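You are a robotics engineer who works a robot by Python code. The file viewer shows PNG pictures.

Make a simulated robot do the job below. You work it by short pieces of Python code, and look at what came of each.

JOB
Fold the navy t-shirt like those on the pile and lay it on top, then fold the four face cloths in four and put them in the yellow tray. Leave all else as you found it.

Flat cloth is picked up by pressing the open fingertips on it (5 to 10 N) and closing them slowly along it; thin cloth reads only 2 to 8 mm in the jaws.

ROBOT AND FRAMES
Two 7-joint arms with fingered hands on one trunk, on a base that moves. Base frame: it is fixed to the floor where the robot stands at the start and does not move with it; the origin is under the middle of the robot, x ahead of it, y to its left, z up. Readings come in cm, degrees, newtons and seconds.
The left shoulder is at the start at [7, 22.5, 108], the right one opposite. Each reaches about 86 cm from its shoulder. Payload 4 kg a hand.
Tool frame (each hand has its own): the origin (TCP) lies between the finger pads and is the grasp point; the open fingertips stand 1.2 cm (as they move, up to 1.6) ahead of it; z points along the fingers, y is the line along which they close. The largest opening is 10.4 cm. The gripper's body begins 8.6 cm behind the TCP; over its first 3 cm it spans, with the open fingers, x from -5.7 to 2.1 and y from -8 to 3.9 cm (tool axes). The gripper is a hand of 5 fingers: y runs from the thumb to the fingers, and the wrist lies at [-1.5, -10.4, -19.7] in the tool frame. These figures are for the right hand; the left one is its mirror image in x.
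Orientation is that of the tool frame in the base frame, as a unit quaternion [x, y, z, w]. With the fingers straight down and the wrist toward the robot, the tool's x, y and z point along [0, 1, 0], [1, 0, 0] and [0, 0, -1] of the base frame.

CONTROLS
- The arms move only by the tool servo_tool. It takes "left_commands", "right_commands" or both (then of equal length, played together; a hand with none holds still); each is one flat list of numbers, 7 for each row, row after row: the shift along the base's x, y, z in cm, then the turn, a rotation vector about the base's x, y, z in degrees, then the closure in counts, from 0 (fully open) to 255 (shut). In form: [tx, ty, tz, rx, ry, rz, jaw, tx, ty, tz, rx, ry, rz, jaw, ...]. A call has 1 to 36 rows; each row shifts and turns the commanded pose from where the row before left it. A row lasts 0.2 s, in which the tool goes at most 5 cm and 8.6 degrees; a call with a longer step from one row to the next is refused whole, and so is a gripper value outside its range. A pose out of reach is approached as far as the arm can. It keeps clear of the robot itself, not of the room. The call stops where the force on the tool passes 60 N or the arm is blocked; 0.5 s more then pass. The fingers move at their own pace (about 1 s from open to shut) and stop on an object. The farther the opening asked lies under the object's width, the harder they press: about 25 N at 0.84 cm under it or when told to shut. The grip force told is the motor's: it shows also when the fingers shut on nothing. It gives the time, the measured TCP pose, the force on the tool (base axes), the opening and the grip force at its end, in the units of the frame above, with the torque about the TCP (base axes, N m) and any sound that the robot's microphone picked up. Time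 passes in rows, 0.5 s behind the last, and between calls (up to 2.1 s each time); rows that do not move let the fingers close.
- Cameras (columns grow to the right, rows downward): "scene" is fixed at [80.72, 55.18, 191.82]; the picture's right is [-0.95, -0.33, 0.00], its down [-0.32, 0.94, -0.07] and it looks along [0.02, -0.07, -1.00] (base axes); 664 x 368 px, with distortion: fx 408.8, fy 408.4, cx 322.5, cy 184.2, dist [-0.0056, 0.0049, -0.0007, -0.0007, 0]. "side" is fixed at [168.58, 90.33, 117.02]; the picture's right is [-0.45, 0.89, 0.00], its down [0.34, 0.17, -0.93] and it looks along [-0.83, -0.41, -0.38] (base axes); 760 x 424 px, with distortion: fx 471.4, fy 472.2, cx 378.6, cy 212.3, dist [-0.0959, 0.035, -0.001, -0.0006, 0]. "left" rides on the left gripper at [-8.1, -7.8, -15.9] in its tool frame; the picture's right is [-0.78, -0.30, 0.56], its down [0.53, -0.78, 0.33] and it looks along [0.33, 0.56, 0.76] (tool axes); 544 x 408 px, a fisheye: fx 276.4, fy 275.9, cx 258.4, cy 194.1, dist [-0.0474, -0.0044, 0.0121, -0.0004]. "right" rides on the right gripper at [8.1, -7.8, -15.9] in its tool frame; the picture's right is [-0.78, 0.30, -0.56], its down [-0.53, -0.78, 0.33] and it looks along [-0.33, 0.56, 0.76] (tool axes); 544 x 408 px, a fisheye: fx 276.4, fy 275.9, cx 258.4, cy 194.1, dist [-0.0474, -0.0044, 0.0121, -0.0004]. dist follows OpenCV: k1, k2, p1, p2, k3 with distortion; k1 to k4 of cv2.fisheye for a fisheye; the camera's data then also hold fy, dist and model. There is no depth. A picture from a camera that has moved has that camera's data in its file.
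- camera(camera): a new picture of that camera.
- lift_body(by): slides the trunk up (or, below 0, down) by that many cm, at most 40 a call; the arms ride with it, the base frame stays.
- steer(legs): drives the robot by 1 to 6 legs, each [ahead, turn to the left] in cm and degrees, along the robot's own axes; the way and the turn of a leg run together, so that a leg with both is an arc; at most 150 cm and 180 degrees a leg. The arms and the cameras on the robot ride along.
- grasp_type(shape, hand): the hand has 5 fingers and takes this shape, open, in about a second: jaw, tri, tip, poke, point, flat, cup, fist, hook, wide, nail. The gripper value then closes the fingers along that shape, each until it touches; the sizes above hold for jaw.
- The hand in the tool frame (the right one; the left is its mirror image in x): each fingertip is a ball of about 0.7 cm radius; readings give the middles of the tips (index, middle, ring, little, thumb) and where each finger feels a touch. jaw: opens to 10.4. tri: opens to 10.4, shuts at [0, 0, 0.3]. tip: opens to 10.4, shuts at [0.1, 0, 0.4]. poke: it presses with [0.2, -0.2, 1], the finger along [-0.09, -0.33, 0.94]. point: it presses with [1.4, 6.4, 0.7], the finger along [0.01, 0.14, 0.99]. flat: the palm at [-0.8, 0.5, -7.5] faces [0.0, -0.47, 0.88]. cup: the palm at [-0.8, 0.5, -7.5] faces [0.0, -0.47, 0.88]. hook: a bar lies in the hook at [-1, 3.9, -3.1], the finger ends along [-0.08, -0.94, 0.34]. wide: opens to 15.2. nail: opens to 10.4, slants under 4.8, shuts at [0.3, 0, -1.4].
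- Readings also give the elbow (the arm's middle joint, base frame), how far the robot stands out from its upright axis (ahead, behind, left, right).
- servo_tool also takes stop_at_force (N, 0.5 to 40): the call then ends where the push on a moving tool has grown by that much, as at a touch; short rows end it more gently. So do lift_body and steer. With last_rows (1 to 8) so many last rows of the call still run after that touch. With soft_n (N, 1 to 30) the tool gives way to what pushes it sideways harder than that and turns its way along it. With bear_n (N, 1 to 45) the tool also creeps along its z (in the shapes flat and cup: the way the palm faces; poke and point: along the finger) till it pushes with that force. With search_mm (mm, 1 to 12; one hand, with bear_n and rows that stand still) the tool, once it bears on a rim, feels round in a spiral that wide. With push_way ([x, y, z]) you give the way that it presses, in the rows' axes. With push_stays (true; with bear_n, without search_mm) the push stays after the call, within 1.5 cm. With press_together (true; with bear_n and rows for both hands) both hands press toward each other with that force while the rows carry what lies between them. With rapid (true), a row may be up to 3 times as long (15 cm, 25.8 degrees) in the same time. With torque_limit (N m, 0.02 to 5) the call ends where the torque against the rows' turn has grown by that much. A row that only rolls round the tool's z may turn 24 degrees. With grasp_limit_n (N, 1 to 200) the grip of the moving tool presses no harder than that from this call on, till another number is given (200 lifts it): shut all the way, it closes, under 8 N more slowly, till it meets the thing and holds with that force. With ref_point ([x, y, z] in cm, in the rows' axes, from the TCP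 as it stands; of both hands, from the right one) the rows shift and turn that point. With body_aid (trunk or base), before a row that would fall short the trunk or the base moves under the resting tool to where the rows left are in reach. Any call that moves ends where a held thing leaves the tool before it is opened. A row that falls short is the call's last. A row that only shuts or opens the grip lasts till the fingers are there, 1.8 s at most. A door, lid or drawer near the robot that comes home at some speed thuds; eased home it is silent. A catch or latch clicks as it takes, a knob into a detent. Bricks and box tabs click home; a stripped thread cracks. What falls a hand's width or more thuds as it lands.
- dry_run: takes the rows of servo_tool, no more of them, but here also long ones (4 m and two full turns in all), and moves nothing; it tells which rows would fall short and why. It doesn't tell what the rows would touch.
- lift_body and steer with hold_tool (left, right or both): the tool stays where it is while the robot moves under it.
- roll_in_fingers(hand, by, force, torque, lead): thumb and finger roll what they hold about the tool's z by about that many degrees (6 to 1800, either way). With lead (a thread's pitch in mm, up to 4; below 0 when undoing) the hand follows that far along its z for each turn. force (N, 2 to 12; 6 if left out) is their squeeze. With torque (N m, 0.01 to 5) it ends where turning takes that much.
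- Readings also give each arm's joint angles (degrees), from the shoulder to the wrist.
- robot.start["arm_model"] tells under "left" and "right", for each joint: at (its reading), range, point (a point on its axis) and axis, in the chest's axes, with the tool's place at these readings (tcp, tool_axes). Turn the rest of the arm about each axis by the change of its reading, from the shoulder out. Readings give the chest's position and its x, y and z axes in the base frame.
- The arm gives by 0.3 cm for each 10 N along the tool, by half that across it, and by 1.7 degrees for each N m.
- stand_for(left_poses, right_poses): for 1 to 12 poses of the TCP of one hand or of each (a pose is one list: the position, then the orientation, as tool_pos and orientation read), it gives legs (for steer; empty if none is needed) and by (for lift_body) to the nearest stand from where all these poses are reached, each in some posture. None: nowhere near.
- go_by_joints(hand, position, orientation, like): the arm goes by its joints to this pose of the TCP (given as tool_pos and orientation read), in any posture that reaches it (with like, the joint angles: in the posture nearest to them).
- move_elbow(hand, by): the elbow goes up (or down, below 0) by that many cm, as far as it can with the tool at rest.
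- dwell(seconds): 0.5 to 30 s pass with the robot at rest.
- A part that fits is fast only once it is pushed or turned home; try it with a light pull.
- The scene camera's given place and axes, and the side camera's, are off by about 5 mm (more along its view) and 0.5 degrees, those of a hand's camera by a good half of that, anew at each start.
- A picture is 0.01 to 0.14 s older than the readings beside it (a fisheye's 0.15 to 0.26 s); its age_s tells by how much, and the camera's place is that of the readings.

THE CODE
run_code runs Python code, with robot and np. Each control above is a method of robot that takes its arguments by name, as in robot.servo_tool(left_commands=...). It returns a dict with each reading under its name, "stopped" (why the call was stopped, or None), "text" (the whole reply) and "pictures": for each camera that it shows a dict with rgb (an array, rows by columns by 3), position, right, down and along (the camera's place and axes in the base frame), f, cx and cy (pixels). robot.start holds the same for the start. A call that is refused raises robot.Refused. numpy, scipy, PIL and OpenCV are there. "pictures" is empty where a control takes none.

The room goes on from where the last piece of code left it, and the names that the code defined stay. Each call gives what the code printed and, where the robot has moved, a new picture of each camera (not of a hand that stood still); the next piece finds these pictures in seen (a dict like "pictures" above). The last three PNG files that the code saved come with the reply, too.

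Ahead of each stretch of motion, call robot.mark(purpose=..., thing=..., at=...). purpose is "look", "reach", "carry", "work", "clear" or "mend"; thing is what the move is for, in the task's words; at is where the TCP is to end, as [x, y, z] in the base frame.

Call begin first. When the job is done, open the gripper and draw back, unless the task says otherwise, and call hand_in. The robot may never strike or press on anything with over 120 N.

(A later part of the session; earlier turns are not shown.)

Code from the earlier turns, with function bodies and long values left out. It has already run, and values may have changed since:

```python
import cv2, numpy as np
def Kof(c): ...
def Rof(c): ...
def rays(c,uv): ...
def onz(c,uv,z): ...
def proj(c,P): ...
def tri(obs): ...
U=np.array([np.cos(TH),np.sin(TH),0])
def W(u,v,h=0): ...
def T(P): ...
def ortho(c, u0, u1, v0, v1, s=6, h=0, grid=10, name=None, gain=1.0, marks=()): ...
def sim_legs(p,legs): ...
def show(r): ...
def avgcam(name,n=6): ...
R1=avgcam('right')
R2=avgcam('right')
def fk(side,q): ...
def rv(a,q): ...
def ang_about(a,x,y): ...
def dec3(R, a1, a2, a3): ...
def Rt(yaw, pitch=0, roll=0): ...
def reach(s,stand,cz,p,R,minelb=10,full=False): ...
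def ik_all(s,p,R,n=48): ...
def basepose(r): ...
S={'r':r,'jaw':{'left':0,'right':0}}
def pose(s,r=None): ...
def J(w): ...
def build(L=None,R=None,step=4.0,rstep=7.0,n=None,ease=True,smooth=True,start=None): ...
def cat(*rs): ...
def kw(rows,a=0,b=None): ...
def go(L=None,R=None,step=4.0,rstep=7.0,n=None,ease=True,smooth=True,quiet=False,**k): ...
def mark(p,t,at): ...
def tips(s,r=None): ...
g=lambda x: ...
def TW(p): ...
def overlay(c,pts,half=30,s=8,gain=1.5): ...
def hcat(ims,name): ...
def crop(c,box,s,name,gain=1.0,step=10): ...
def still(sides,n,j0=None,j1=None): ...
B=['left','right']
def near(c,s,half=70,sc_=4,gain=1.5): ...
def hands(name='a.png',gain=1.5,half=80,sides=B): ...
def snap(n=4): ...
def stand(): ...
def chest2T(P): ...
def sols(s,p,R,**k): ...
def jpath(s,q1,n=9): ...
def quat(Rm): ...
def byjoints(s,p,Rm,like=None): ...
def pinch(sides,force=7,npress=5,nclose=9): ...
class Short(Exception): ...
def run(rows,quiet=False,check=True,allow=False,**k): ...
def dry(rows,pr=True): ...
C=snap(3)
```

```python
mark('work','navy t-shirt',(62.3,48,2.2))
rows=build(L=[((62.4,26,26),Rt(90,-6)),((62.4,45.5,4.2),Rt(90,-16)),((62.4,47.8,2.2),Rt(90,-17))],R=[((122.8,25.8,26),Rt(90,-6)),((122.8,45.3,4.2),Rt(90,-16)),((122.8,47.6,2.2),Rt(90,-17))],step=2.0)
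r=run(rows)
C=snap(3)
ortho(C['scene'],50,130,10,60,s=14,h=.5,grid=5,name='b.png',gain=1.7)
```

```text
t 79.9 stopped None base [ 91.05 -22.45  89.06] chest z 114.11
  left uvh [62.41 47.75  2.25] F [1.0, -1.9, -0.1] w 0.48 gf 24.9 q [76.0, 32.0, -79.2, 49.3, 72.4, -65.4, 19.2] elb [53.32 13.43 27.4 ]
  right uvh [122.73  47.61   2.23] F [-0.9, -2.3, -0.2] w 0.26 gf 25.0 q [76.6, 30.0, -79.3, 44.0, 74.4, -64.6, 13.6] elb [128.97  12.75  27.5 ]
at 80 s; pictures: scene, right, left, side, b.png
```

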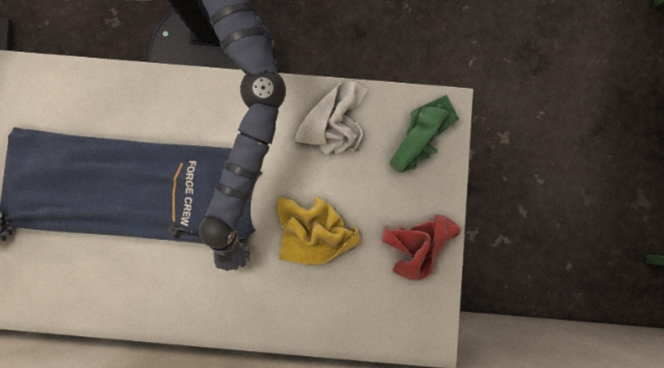

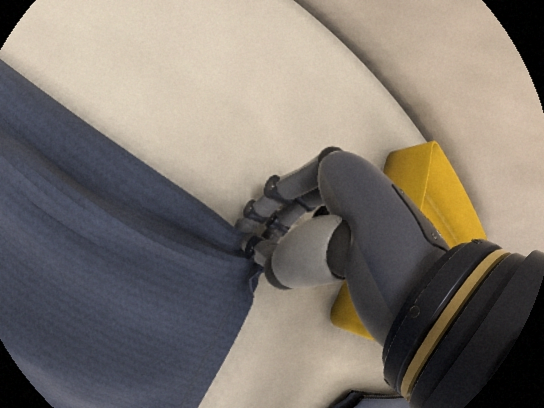

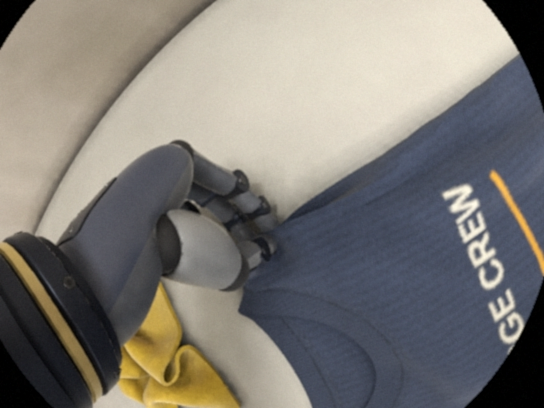

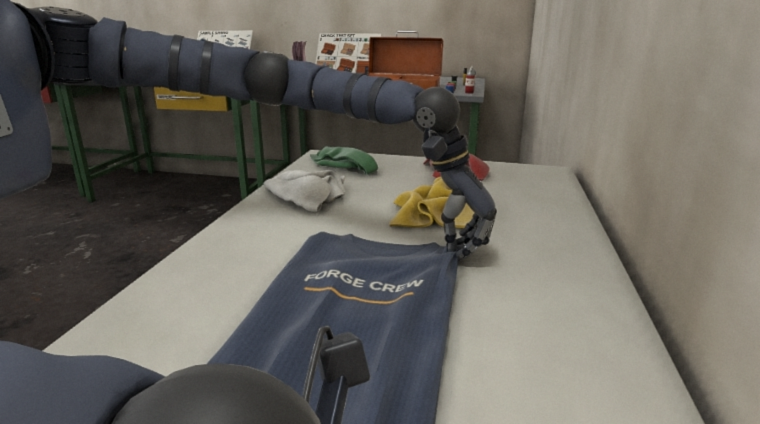

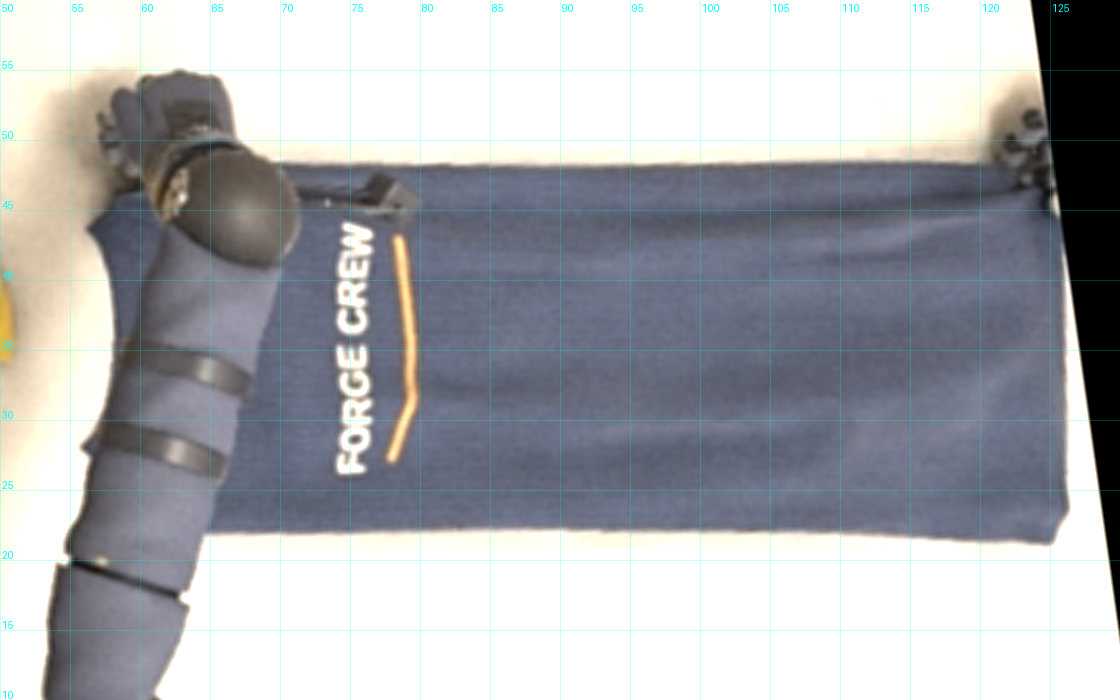

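```python
mark('clear','navy t-shirt',(66,48,12))
r=go(L=[((62.4,48.4,3.0),None,J(3.6))],R=[((122.8,48.3,3.0),None,J(3.6))],n=4,ease=False,quiet=True)
r=go(L=[((62.4,48.4,7),Rt(90,-12),J(4.5)),((68,47.5,14),Rt(60),J(6))],R=[((122.8,48.3,7),Rt(90,-12),J(4.5)),((117,42,14),Rt(120),J(6))])
C=snap(3)
ortho(C['scene'],50,130,10,60,s=14,h=.8,grid=5,name='b.png',gain=1.7)
for hd in [65,75,85,95]:
  for su in [145,152]:
    for cz in [114,124]:
        st=(su,-24,hd)
        print(hd,su,cz,'L',[reach('left',st,cz,(u,34,h),Rt(0,pt)) for u,h,pt in [(140,42,0),(157,22,0),(173,6,-15)]],'R',[reach('right',st,cz,(u,13.5,h),Rt(180,pt)) for u,h,pt in [(140,42,0),(157,22,0),(173,6,20)]])
```

```text
t 83.3 stopped None base [ 91.05 -22.43  89.06] chest z 114.14
  left uvh [67.98 47.52 14.05] F [-0.3, -1.8, 0.9] w 5.9 gf 0.1 q [80.3, 41.1, -72.9, 69.8, 80.7, -60.5, -2.1] elb [48.81 11.07 30.2 ]
  right uvh [116.91  41.98  14.02] F [0.9, 0.3, -1.3] w 6.0 gf 0.1 q [79.1, 49.4, -73.8, 83.4, 80.9, -60.1, 2.1] elb [137.88   6.37  30.3 ]
65 145 114 L [29, 53, 29] R [19, 41, 48]
65 145 124 L [37, 53, 25] R [21, 39, 49]
65 152 114 L [26, 48, 43] R [8, 37, 49]
65 152 124 L [33, 47, 40] R [10, 37, 57]
75 145 114 L [33, 49, 4] R [29, 31, 47]
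75 145 124 L [37, 52, -1] R [32, 30, 53]
75 152 114 L [27, 50, 26] R [19, 33, 40]
75 152 124 L [36, 57, 21] R [21, 32, 50]
85 145 114 L [33, 35, -1] R [37, 23, 39]
85 145 124 L [41, 35, -1] R [39, 21, 49]
85 152 114 L [28, 46, 3] R [30, 24, 32]
85 152 124 L [38, 46, -1] R [32, 23, 42]
95 145 114 L [27, 17, -1] R [39, 15, 34]
95 145 124 L [38, 18, -1] R [31, 13, 44]
95 152 114 L [24, 29, -1] R [40, 16, 26]
95 152 124 L [37, 29, -1] R [39, 14, 36]
at 83 s; pictures: scene, right, left, side, b.png
```

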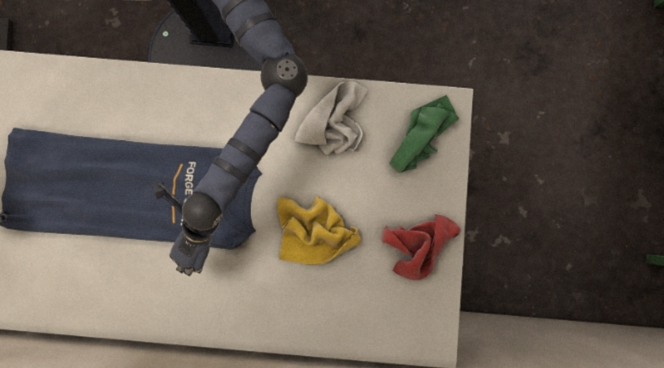

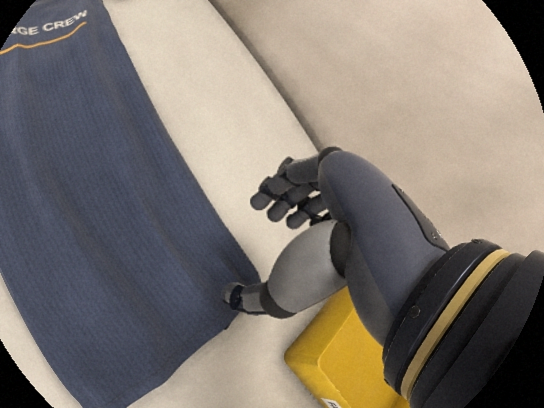

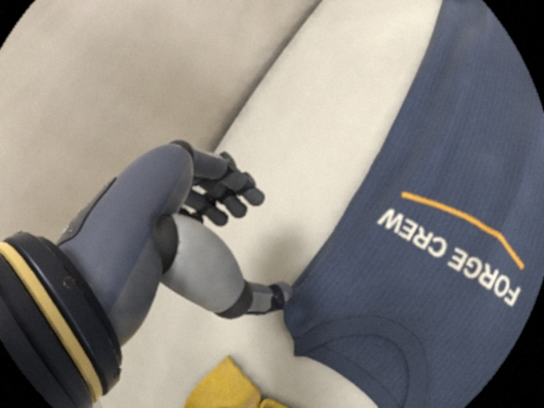

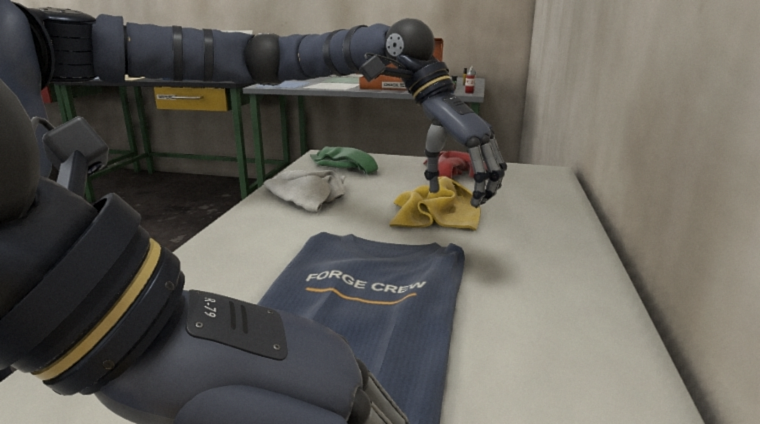

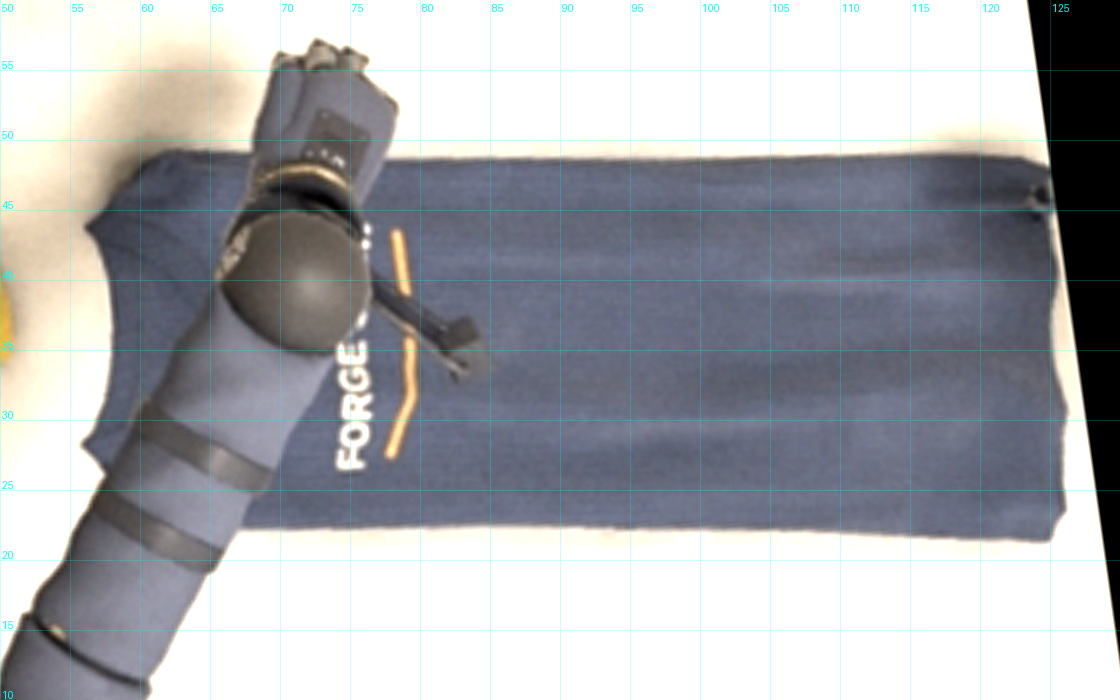

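```python
mark('reach','navy t-shirt',(92.6,45.4,1.3))
r=go(L=[((88,45.6,8),Rt(5)),((92.6,45.4,2.3),Rt(0))],R=[((97,27,8),Rt(175)),((92.6,25.3,2.3),Rt(180))],step=3.5)
r=pinch(B,force=8,npress=7,nclose=10)
hands()
```

```text
Traceback (most recent call last):
  File "code36", line 3, in <module>
    r=go(L=[((88,45.6,8),Rt(5)),((92.6,45.4,2.3),Rt(0))],R=[((97,27,8),Rt(175)),((92.6,25.3,2.3),Rt(180))],step=3.5)
  File "code12", line 62, in go
    def go(L=None,R=None,step=4.0,rstep=7.0,n=None,ease=True,smooth=True,quiet=False,**k): return run(build(L,R,step,rstep,n,ease,smooth),quiet=quiet,**k)
                                                                                                  ~~~^^^^^^^^^^^^^^^^^^^^^^^^^^^^^^^^^^^^^^^^^^^^^^^^^^^^^
  File "code28", line 9, in run
    raise Short(d['text'])
Short: left hand would fall short: row 12 (row 12: the arm is stretched; short by 0.6 cm and 0.0 degrees; the last pose is in reach with the trunk moved by -5.0 cm; with body_aid the robot looks for a place from which the rows are in reach)
left fingertips at the last pose, as now bent (base frame): [[135.2, 76.2, 82.0], [134.7, 77.8, 82.0], [134.3, 79.5, 82.4], [134.2, 81.0, 83.6], [127.8, 75.0, 82.1]]
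right fingertips at the last pose, as now bent (base frame): [[133.0, 54.9, 82.0], [132.6, 56.6, 82.0], [132.1, 58.2, 82.4], [131.6, 59.5, 83.6], [140.1, 57.4, 82.1]]
at 83 s; pictures: scene, side
```

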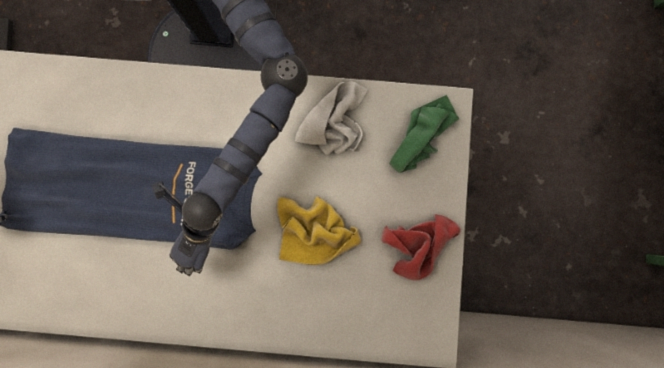

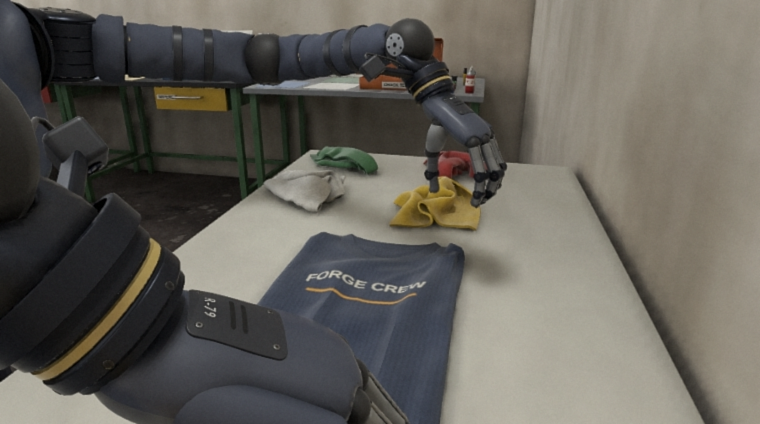

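```python
def steer(legs,**k):
    r=robot.steer(legs=[[float(a),float(b)] for a,b in legs],**k); S['r']=r
    extra=[l for l in r['text'].split('\n') if not l.startswith(('left_','right_','clock','trunk travel','robot x','stands out','chest ','left joints allow','right joints allow'))]
    if extra: print('  >>',extra)
    show(r); return r
def lift(by,**k):
    r=robot.lift_body(by=float(by),**k); S['r']=r; show(r); return r
print(reach('left',(91,-22.4,75),114,(92.6,45.4,1.2),Rt(0)),reach('right',(91,-22.4,75),114,(92.6,25.3,1.2),Rt(180)))
mark('reach','navy t-shirt',(92.6,45.4,1.3))
steer([[0,-14]])
r=go(L=[((91,45.8,8),Rt(5)),((92.6,45.4,2.3),Rt(0))],R=[((98,26,8),Rt(175)),((92.6,25.3,2.3),Rt(180))],step=3.5)
r=pinch(B,force=8,npress=7,nclose=10)
hands()
```

```text
50 35
t 84.9 stopped None base [ 91.13 -22.44  74.96] chest z 114.14
  left uvh [85.75 51.   14.08] F [-0.3, -0.2, 0.0] w 5.93 gf 0.1 q [80.2, 41.1, -72.8, 69.8, 80.7, -60.6, -2.0] elb [58.27 20.33 30.2 ]
  right uvh [131.91  33.72  14.  ] F [-0.6, 1.0, -0.7] w 6.0 gf 0.0 q [79.1, 49.4, -73.7, 83.3, 81.0, -60.2, 2.1] elb [143.44  -5.87  30.3 ]
t 88.2 stopped None base [ 91.04 -22.42  74.96] chest z 114.19
  left uvh [92.51 45.4   2.25] F [-1.4, -0.7, 1.9] w 5.93 gf 0.0 q [69.1, 28.3, -68.9, 53.1, 100.9, -66.5, -60.5] elb [64.94 21.01 24.1 ]
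  right uvh [92.54 25.35  2.35] F [1.7, -0.2, 0.5] w 6.0 gf 0.1 q [68.0, 10.8, -80.6, 81.1, 91.9, -62.7, -42.5] elb [126.65   6.84  22.1 ]
t 94.1 stopped None base [ 91.06 -22.64  74.96] chest z 114.2
  left uvh [92.67 45.31  1.35] F [-2.0, 0.1, 8.4] w 1.15 gf 24.7 q [68.1, 27.7, -68.5, 52.1, 100.6, -65.6, -61.6] elb [65.23 20.94 23.61]
  right uvh [92.42 25.25  1.28] F [1.7, -1.0, 10.7] w 1.06 gf 25.2 q [66.6, 10.7, -80.7, 80.2, 91.4, -61.8, -43.9] elb [126.48   6.58  21.4 ]
at 94 s; pictures: scene, right, left, side, a.png
```

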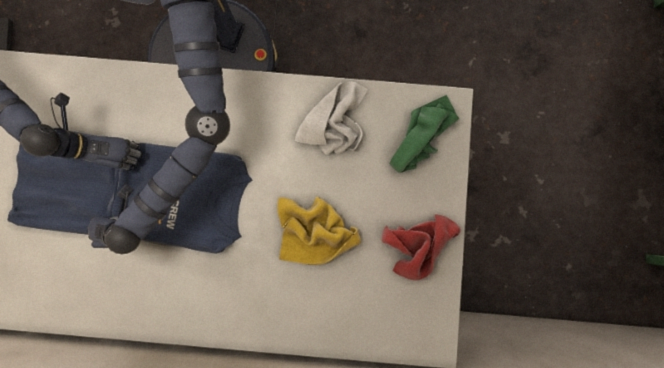

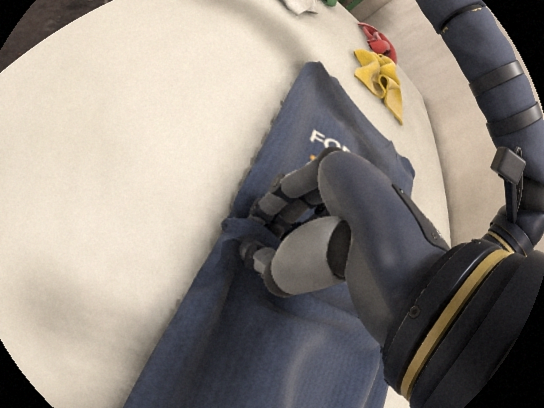

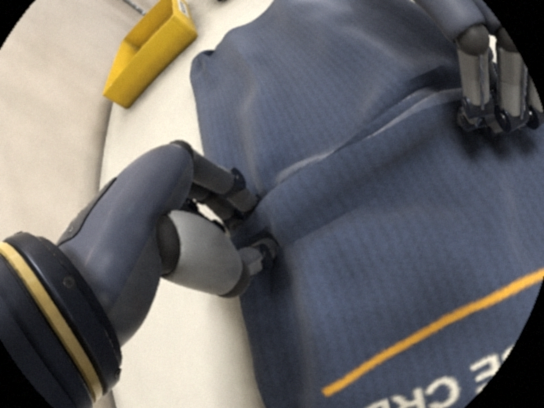

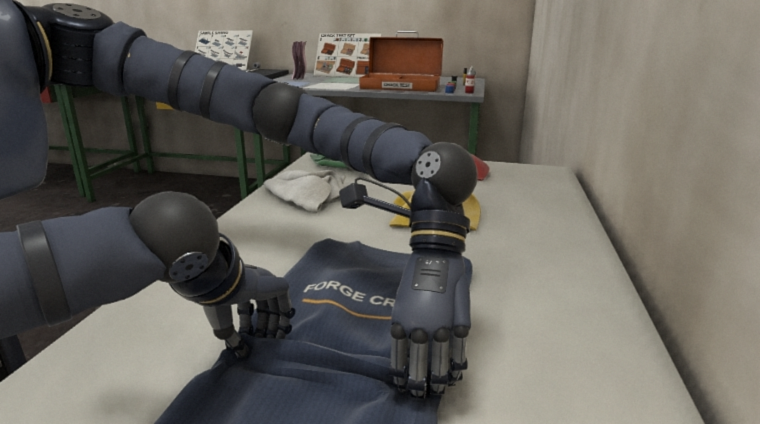

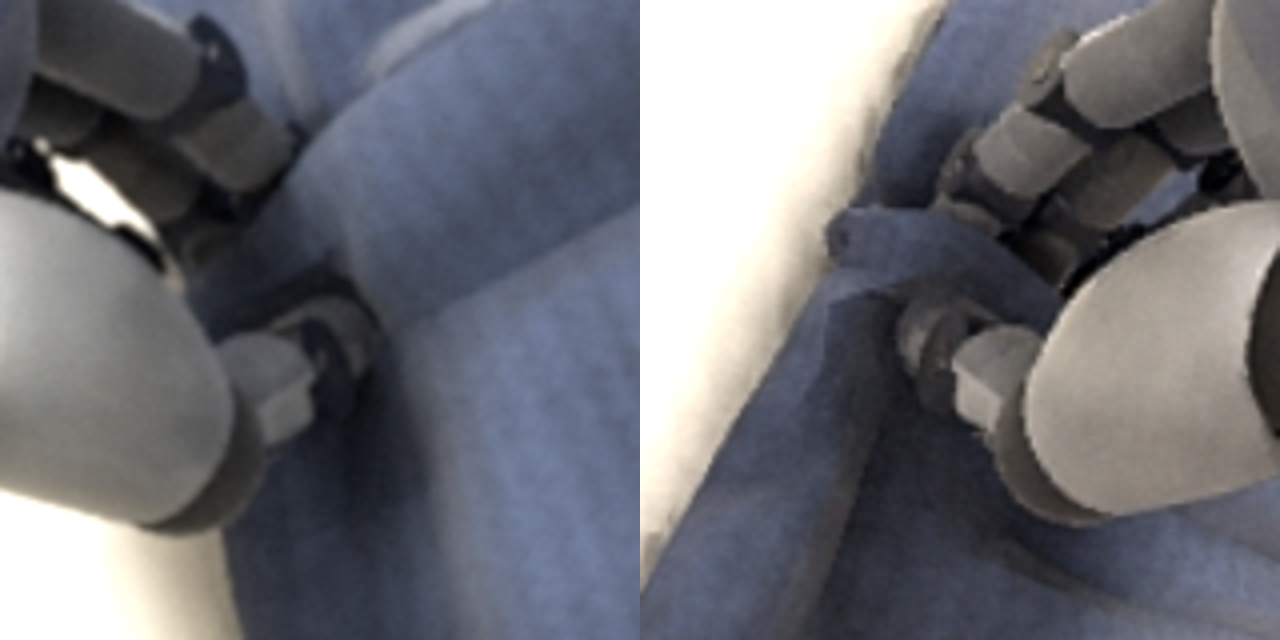

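```python
mark('work','navy t-shirt',(92.6,45.6,22))
r=go(L=[((92.6,45.6,22),Rt(0))],R=[((92.6,25.1,22),Rt(180))],step=2)
```

```text
t 96.9 stopped None base [ 91.03 -22.42  74.96] chest z 114.24
  left uvh [92.49 45.69 21.49] F [-2.3, -3.0, 0.2] w 0.46 gf 25.2 q [86.1, 28.7, -65.1, 55.4, 101.6, -82.9, -48.9] elb [65.14 22.61 33.  ]
  right uvh [92.65 25.18 21.37] F [2.4, 2.2, -2.7] w 0.77 gf 24.8 q [84.5, 10.1, -70.1, 84.6, 102.1, -76.6, -31.9] elb [126.9    9.05  31.7 ]
at 97 s; pictures: scene, right, left, side
```

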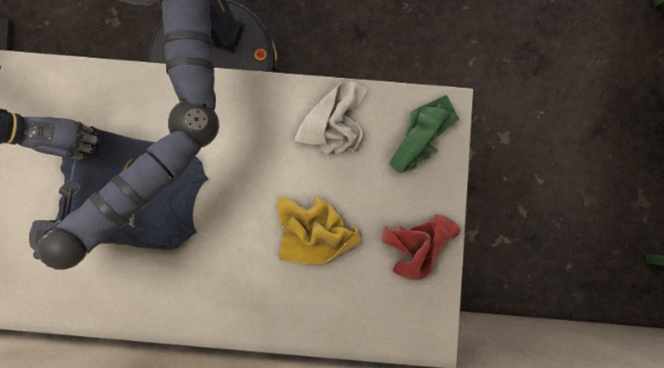

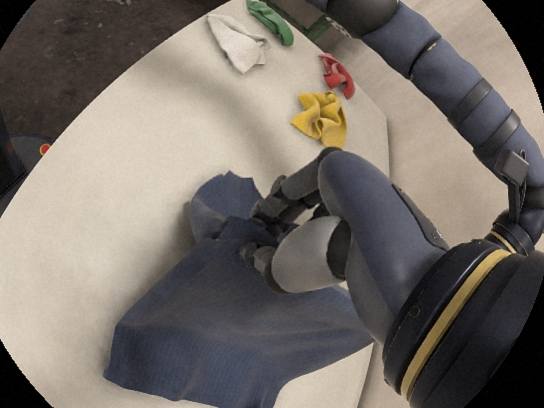

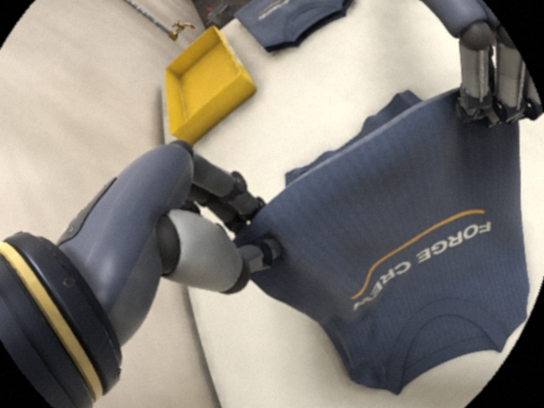

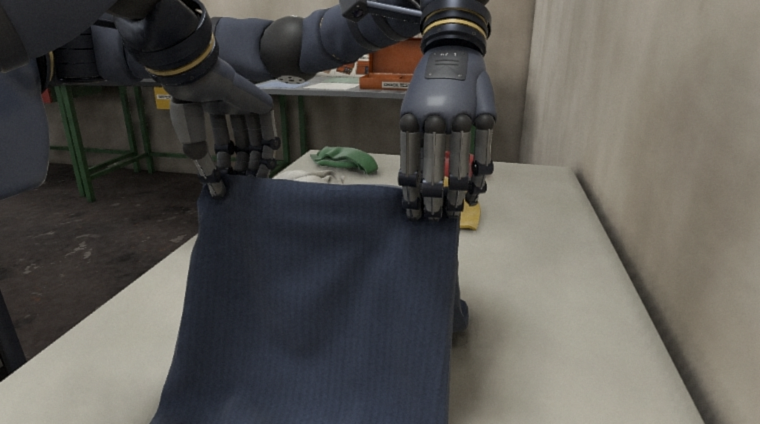

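```python
print('table leg',T(onz(R2,[(170,201)],0)),T(onz(R1,[(76,171)],0)),'mat',T(onz(R1,[(141,166),(174,186)],0)))
mark('carry','navy t-shirt',(92.6,45.6,45))
r=go(L=[((92.6,45.5,35),Rt(0))],R=[((92.6,25.1,35),Rt(180))],step=2,quiet=True)
lift(10)
```

```text
table leg [[176.83   2.58 -80.1 ]] [[174.77   2.99 -80.1 ]] mat [[195.69 -22.44 -80.1 ]
 [196.39 -41.64 -80.1 ]]
t 101.5 stopped None base [ 91.05 -22.36  74.96] chest z 124.16
  left uvh [92.58 45.62 44.9 ] F [-1.3, -0.1, 1.0] w 0.46 gf 25.0 q [101.6, 21.6, -65.1, 40.1, 104.7, -94.3, -49.2] elb [68.99 22.36 51.2 ]
  right uvh [92.71 25.16 44.87] F [1.9, 1.1, -1.6] w 0.77 gf 24.8 q [98.6, 5.5, -63.5, 73.9, 110.6, -87.2, -29.4] elb [124.33   9.49  49.9 ]
at 102 s; pictures: scene, right, left, side
```

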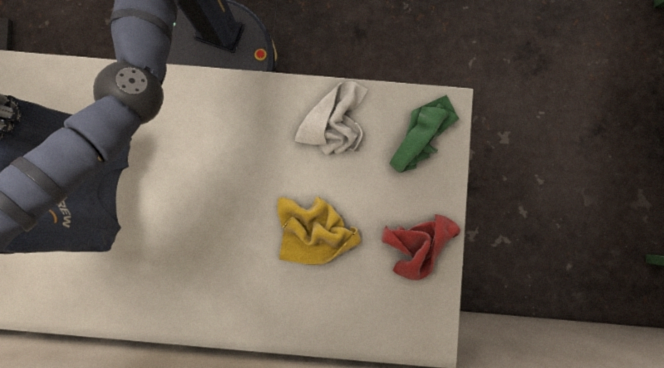

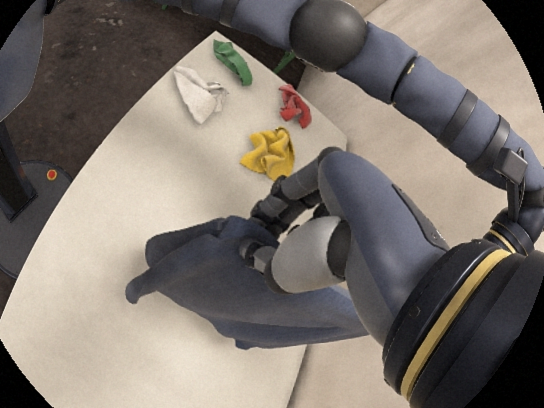

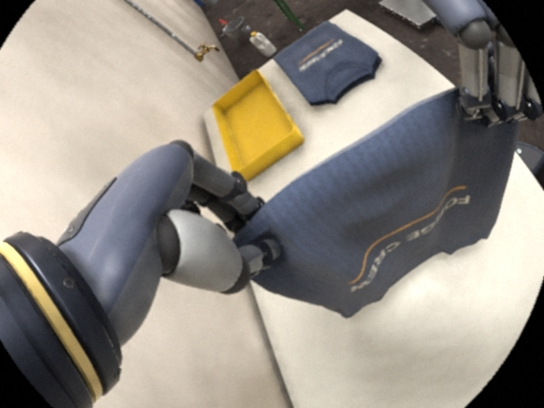

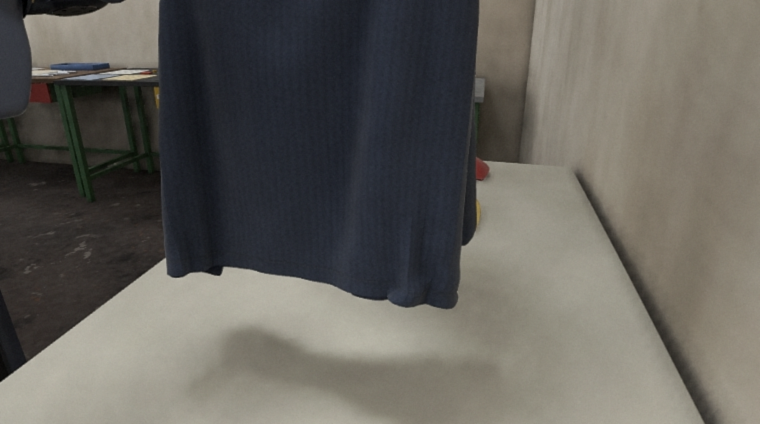

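```python
show(S['r'])
C=snap(3)
crop(C['scene'],(0,80,180,280),5,'a.png',1.8)
crop(C['left'],(190,0,544,340),3,'b.png',1.3)
X,e=tri([(C['left'],(349,317)),(C['scene'],(110,251))]); print('far shoulder',T(X),e)
def on_u(c,uv,u):
    r_=rays(c,uv); p=np.array(c['position']); t=(u-T(p)[0])/(r_@U); return T(p+r_*t[:,None])
print('hem',on_u(C['side'],[(170,277),(300,281),(455,307)],94))
```

```text
t 101.5 stopped None base [ 91.05 -22.36  74.96] chest z 124.16
  left uvh [92.58 45.62 44.9 ] F [-1.3, -0.1, 1.0] w 0.46 gf 25.0 q [101.6, 21.6, -65.1, 40.1, 104.7, -94.3, -49.2] elb [68.99 22.36 51.2 ]
  right uvh [92.71 25.16 44.87] F [1.9, 1.1, -1.6] w 0.77 gf 24.8 q [98.6, 5.5, -63.5, 73.9, 110.6, -87.2, -29.4] elb [124.33   9.49  49.9 ]
far shoulder [86.92 50.35 15.53] [0.22, 0.22]
hem [[94.   18.55 11.2 ]
 [94.   33.84 12.78]
 [94.   49.26 11.9 ]]
at 102 s; pictures: a.png, b.png
```

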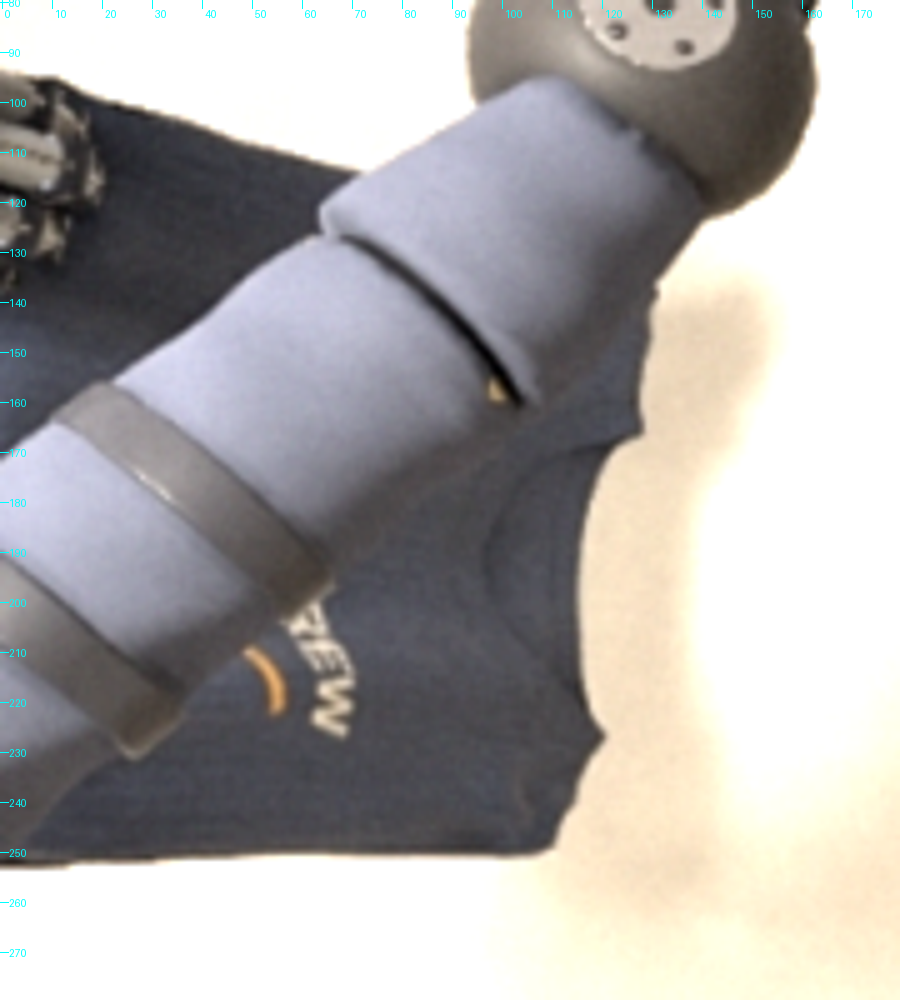

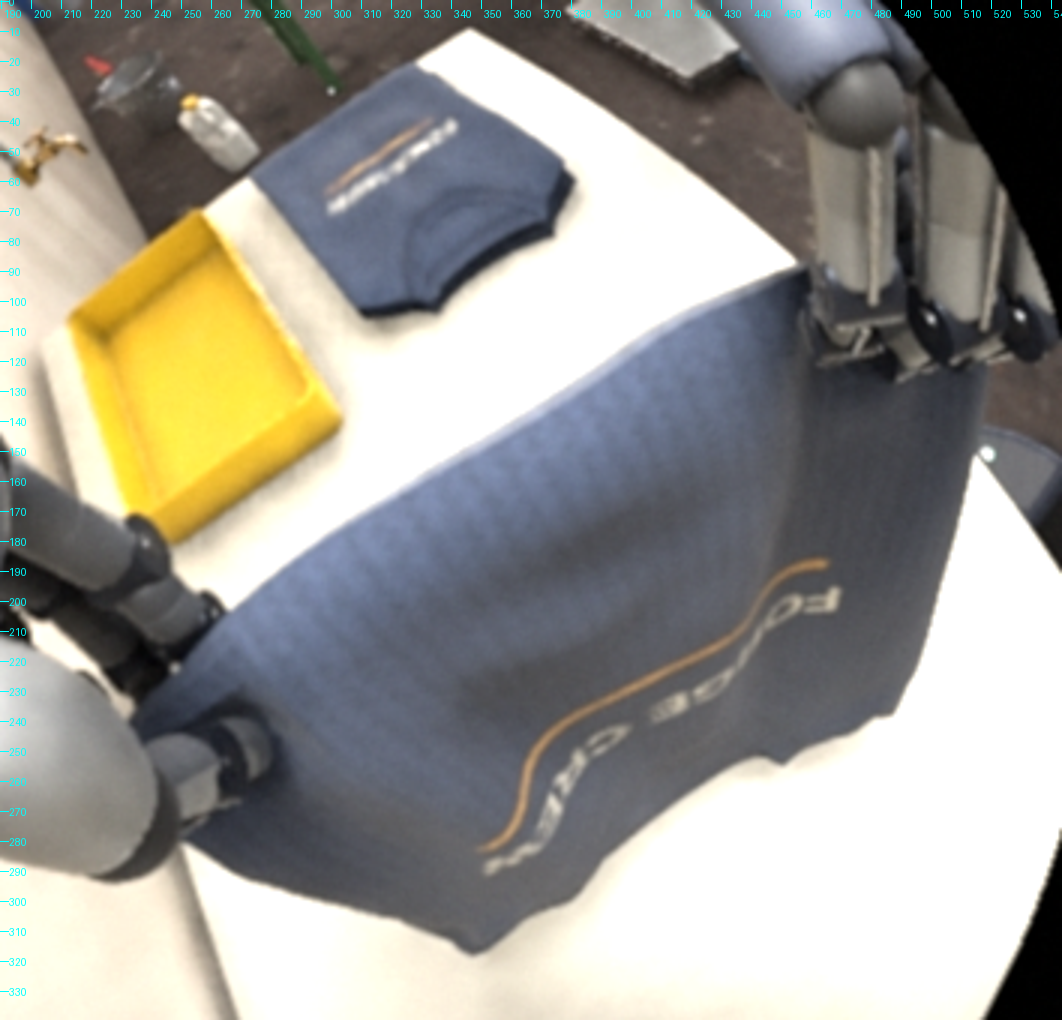

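```python
for n,a,b in [('far neck',(379,299),(120.5,226.5)),('near neck',(450,254),(128,166))]:
    X,e=tri([(C['left'],a),(C['scene'],b)]); print(n,T(X),e)
bp=basepose(S['r']); legs=[[0,-bp[2]-1],[58,0],[0,72]]; print(sim_legs(bp,legs))
mark('carry','navy t-shirt',(155,44,45))
r=steer(legs)
```

```text
far neck [87.61 45.04 10.68] [0.0, 0.0]
near neck [87.87 29.87  9.98] [0.07, 0.07]
[149.04 -23.37  71.  ]
t 112.3 stopped None base [149.93 -23.34  69.42] chest z 124.16
  left uvh [158.05  44.15  45.  ] F [-3.0, -1.3, -0.2] w 0.07 gf 25.0 q [101.6, 21.5, -64.8, 39.9, 104.4, -94.5, -49.1] elb [132.27  23.37  51.2 ]
  right uvh [156.17  23.83  45.04] F [1.4, 1.4, -2.7] w 0.62 gf 25.1 q [98.6, 5.2, -63.2, 73.3, 110.7, -87.6, -30.0] elb [185.97   5.24  49.9 ]
at 112 s; pictures: scene, right, left, side
```

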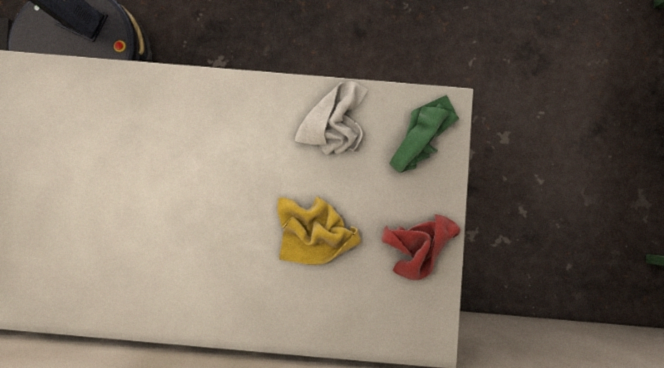

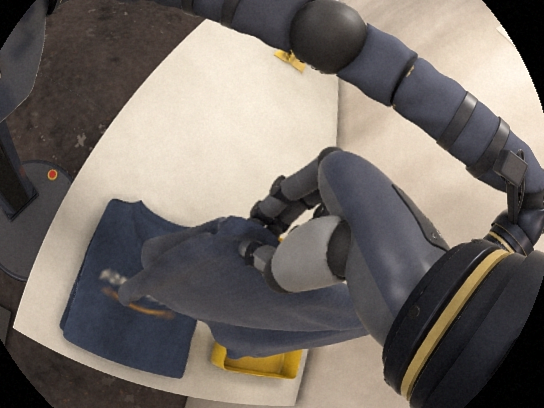

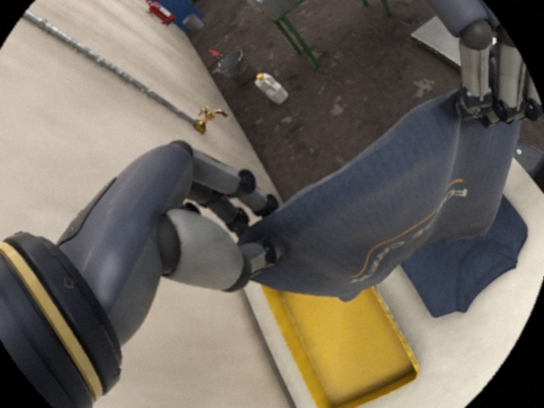

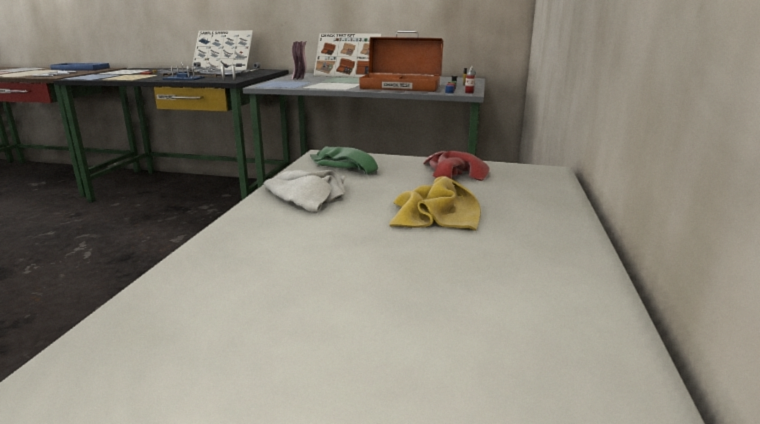

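```python
C=snap(3)
a=ortho(C['right'],130,185,0,72,s=11,h=3.8,grid=5,gain=1.4); b=ortho(C['left'],130,185,0,72,s=11,h=3.8,grid=5,gain=1.2); hcat([a,b],'a.png')
hands('b.png')
print(S['r']['left_fingertips'],S['r']['right_fingertips'])
print(pose('left')[1],pose('right')[1])
```

```text
[[-1.54, 1.03, 0.52], [0.97, 1.03, 0.48], [2.73, 0.43, 0.12], [4.36, 0.4, -1.25], [-0.49, -0.77, 0.22]] [[0.52, 1.24, 0.44], [-1.08, 0.98, 0.3], [-2.81, 0.69, 0.13], [-4.15, 0.77, -1.21], [0.1, -0.32, 0.11]]
[[ 0.09  1.   -0.  ]
 [ 1.   -0.09 -0.  ]
 [-0.   -0.   -1.  ]] [[-0.09 -1.    0.  ]
 [-1.    0.09 -0.  ]
 [ 0.   -0.   -1.  ]]
at 115 s; pictures: a.png, b.png
```

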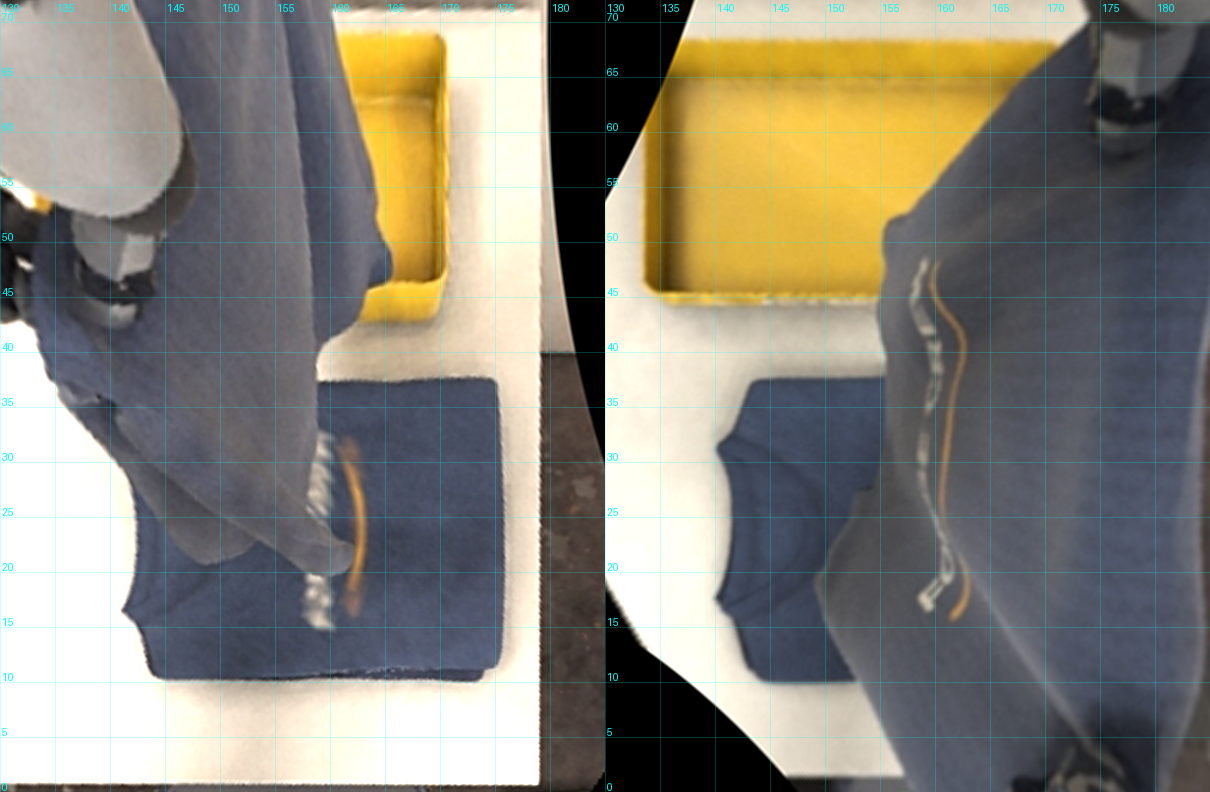

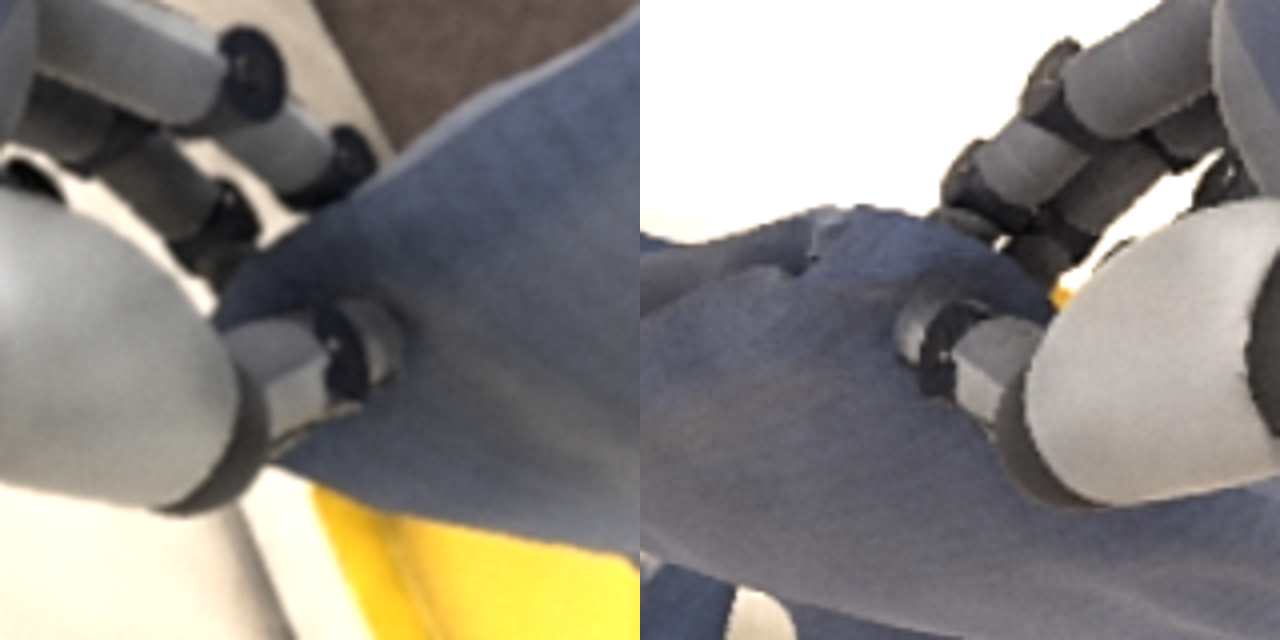

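```python
mark('carry','navy t-shirt',(139,33.7,39.5))
r=go(L=[((143,34.3,43.5),Rt(0)),((139,33.7,39.5),Rt(0))],R=[((143,14.1,43.5),Rt(180)),((139,13.5,39.5),Rt(180))],step=1.8)
C=snap(3)
a=ortho(C['right'],120,185,-5,55,s=9,h=3.8,grid=5,gain=1.4); b=ortho(C['left'],120,185,-5,55,s=9,h=3.8,grid=5,gain=1.2); hcat([a,b],'a.png')
```

```text
t 118.0 stopped None base [149.84 -23.33  69.39] chest z 124.15
  left uvh [138.9   33.69  39.53] F [-1.5, -0.3, 0.4] w 0.07 gf 24.9 q [86.7, 65.2, -58.0, 93.8, 113.8, -89.3, -35.0] elb [109.31  15.77  44.2 ]
  right uvh [138.91  13.54  39.44] F [1.1, 0.2, -1.2] w 0.62 gf 24.6 q [112.1, -6.3, -84.4, 87.8, 122.3, -58.2, -17.3] elb [178.69   5.43  56.5 ]
at 119 s; pictures: scene, right, left, side, a.png
```

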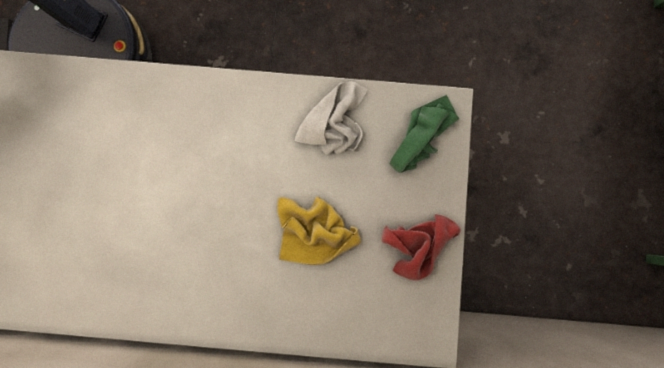

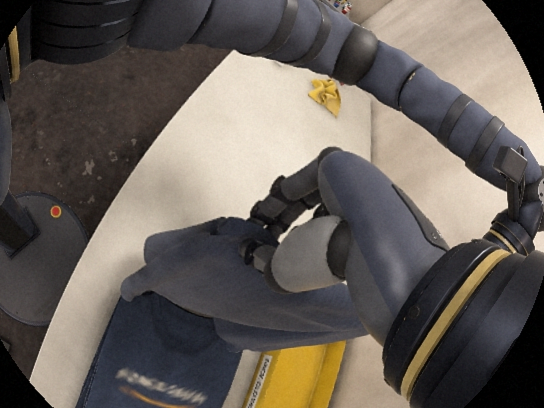

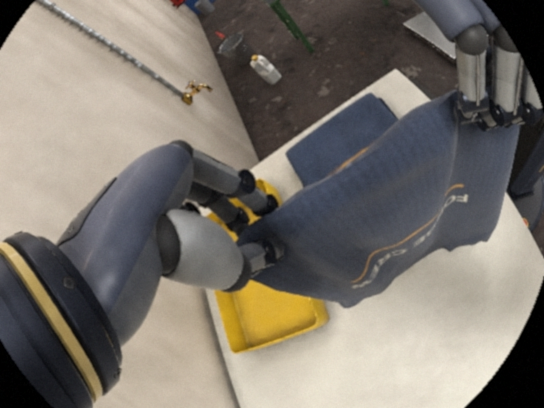

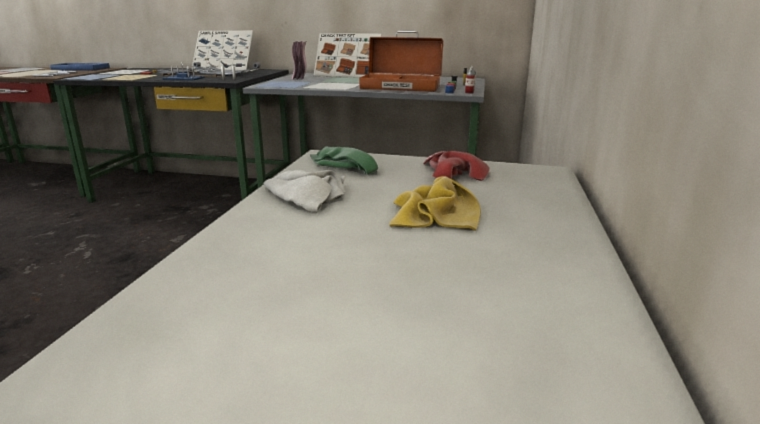

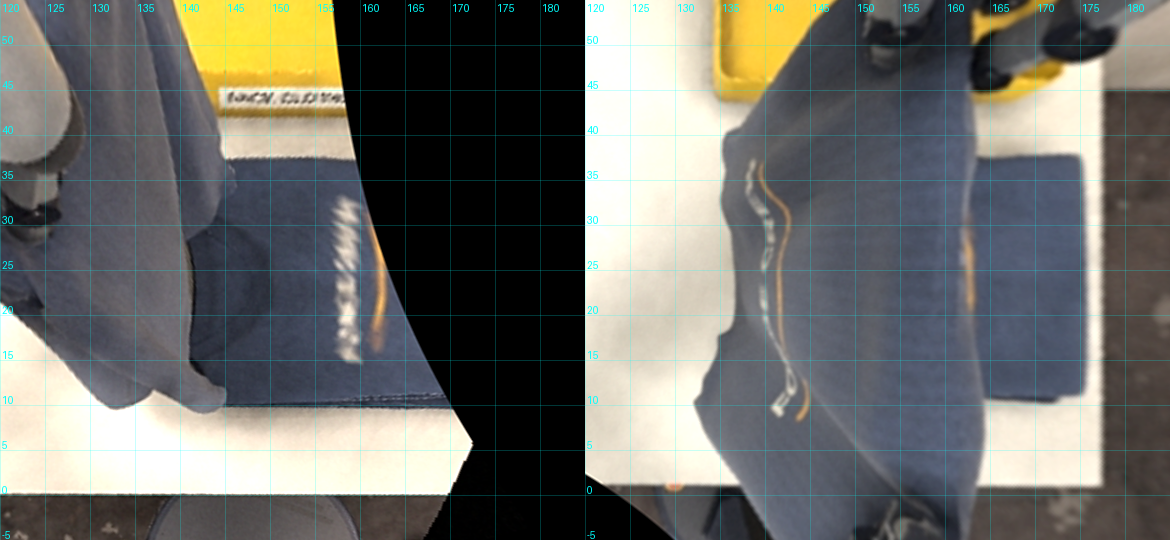

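```python
mark('carry','navy t-shirt',(173.4,33.7,6.6))
pl=[(139.6,36,0),(144.3,33,0),(158,20,8)]
r=go(L=[((u,33.7,h),Rt(0,-p*.7)) for u,h,p in pl],R=[((u,13.5,h),Rt(180,p)) for u,h,p in pl],step=1.6)
C=snap(3)
a=ortho(C['right'],120,185,-5,55,s=9,h=3.8,grid=5,gain=1.4); b=ortho(C['left'],120,185,-5,55,s=9,h=3.8,grid=5,gain=1.2); hcat([a,b],'a.png')
```

```text
t 123.9 stopped None base [149.85 -23.34  69.39] chest z 124.09
  left uvh [158.08  33.7   19.97] F [-2.0, 0.0, 1.4] w 0.02 gf 24.9 q [74.5, 40.4, -73.3, 90.7, 90.3, -67.4, -23.4] elb [121.62  22.04  37.5 ]
  right uvh [158.03  13.41  20.04] F [1.5, 1.9, -1.0] w 0.62 gf 25.1 q [86.9, 28.7, -96.9, 110.0, 112.5, -45.4, -41.5] elb [197.08  -1.8   42.1 ]
at 126 s; pictures: scene, right, left, side, a.png
```

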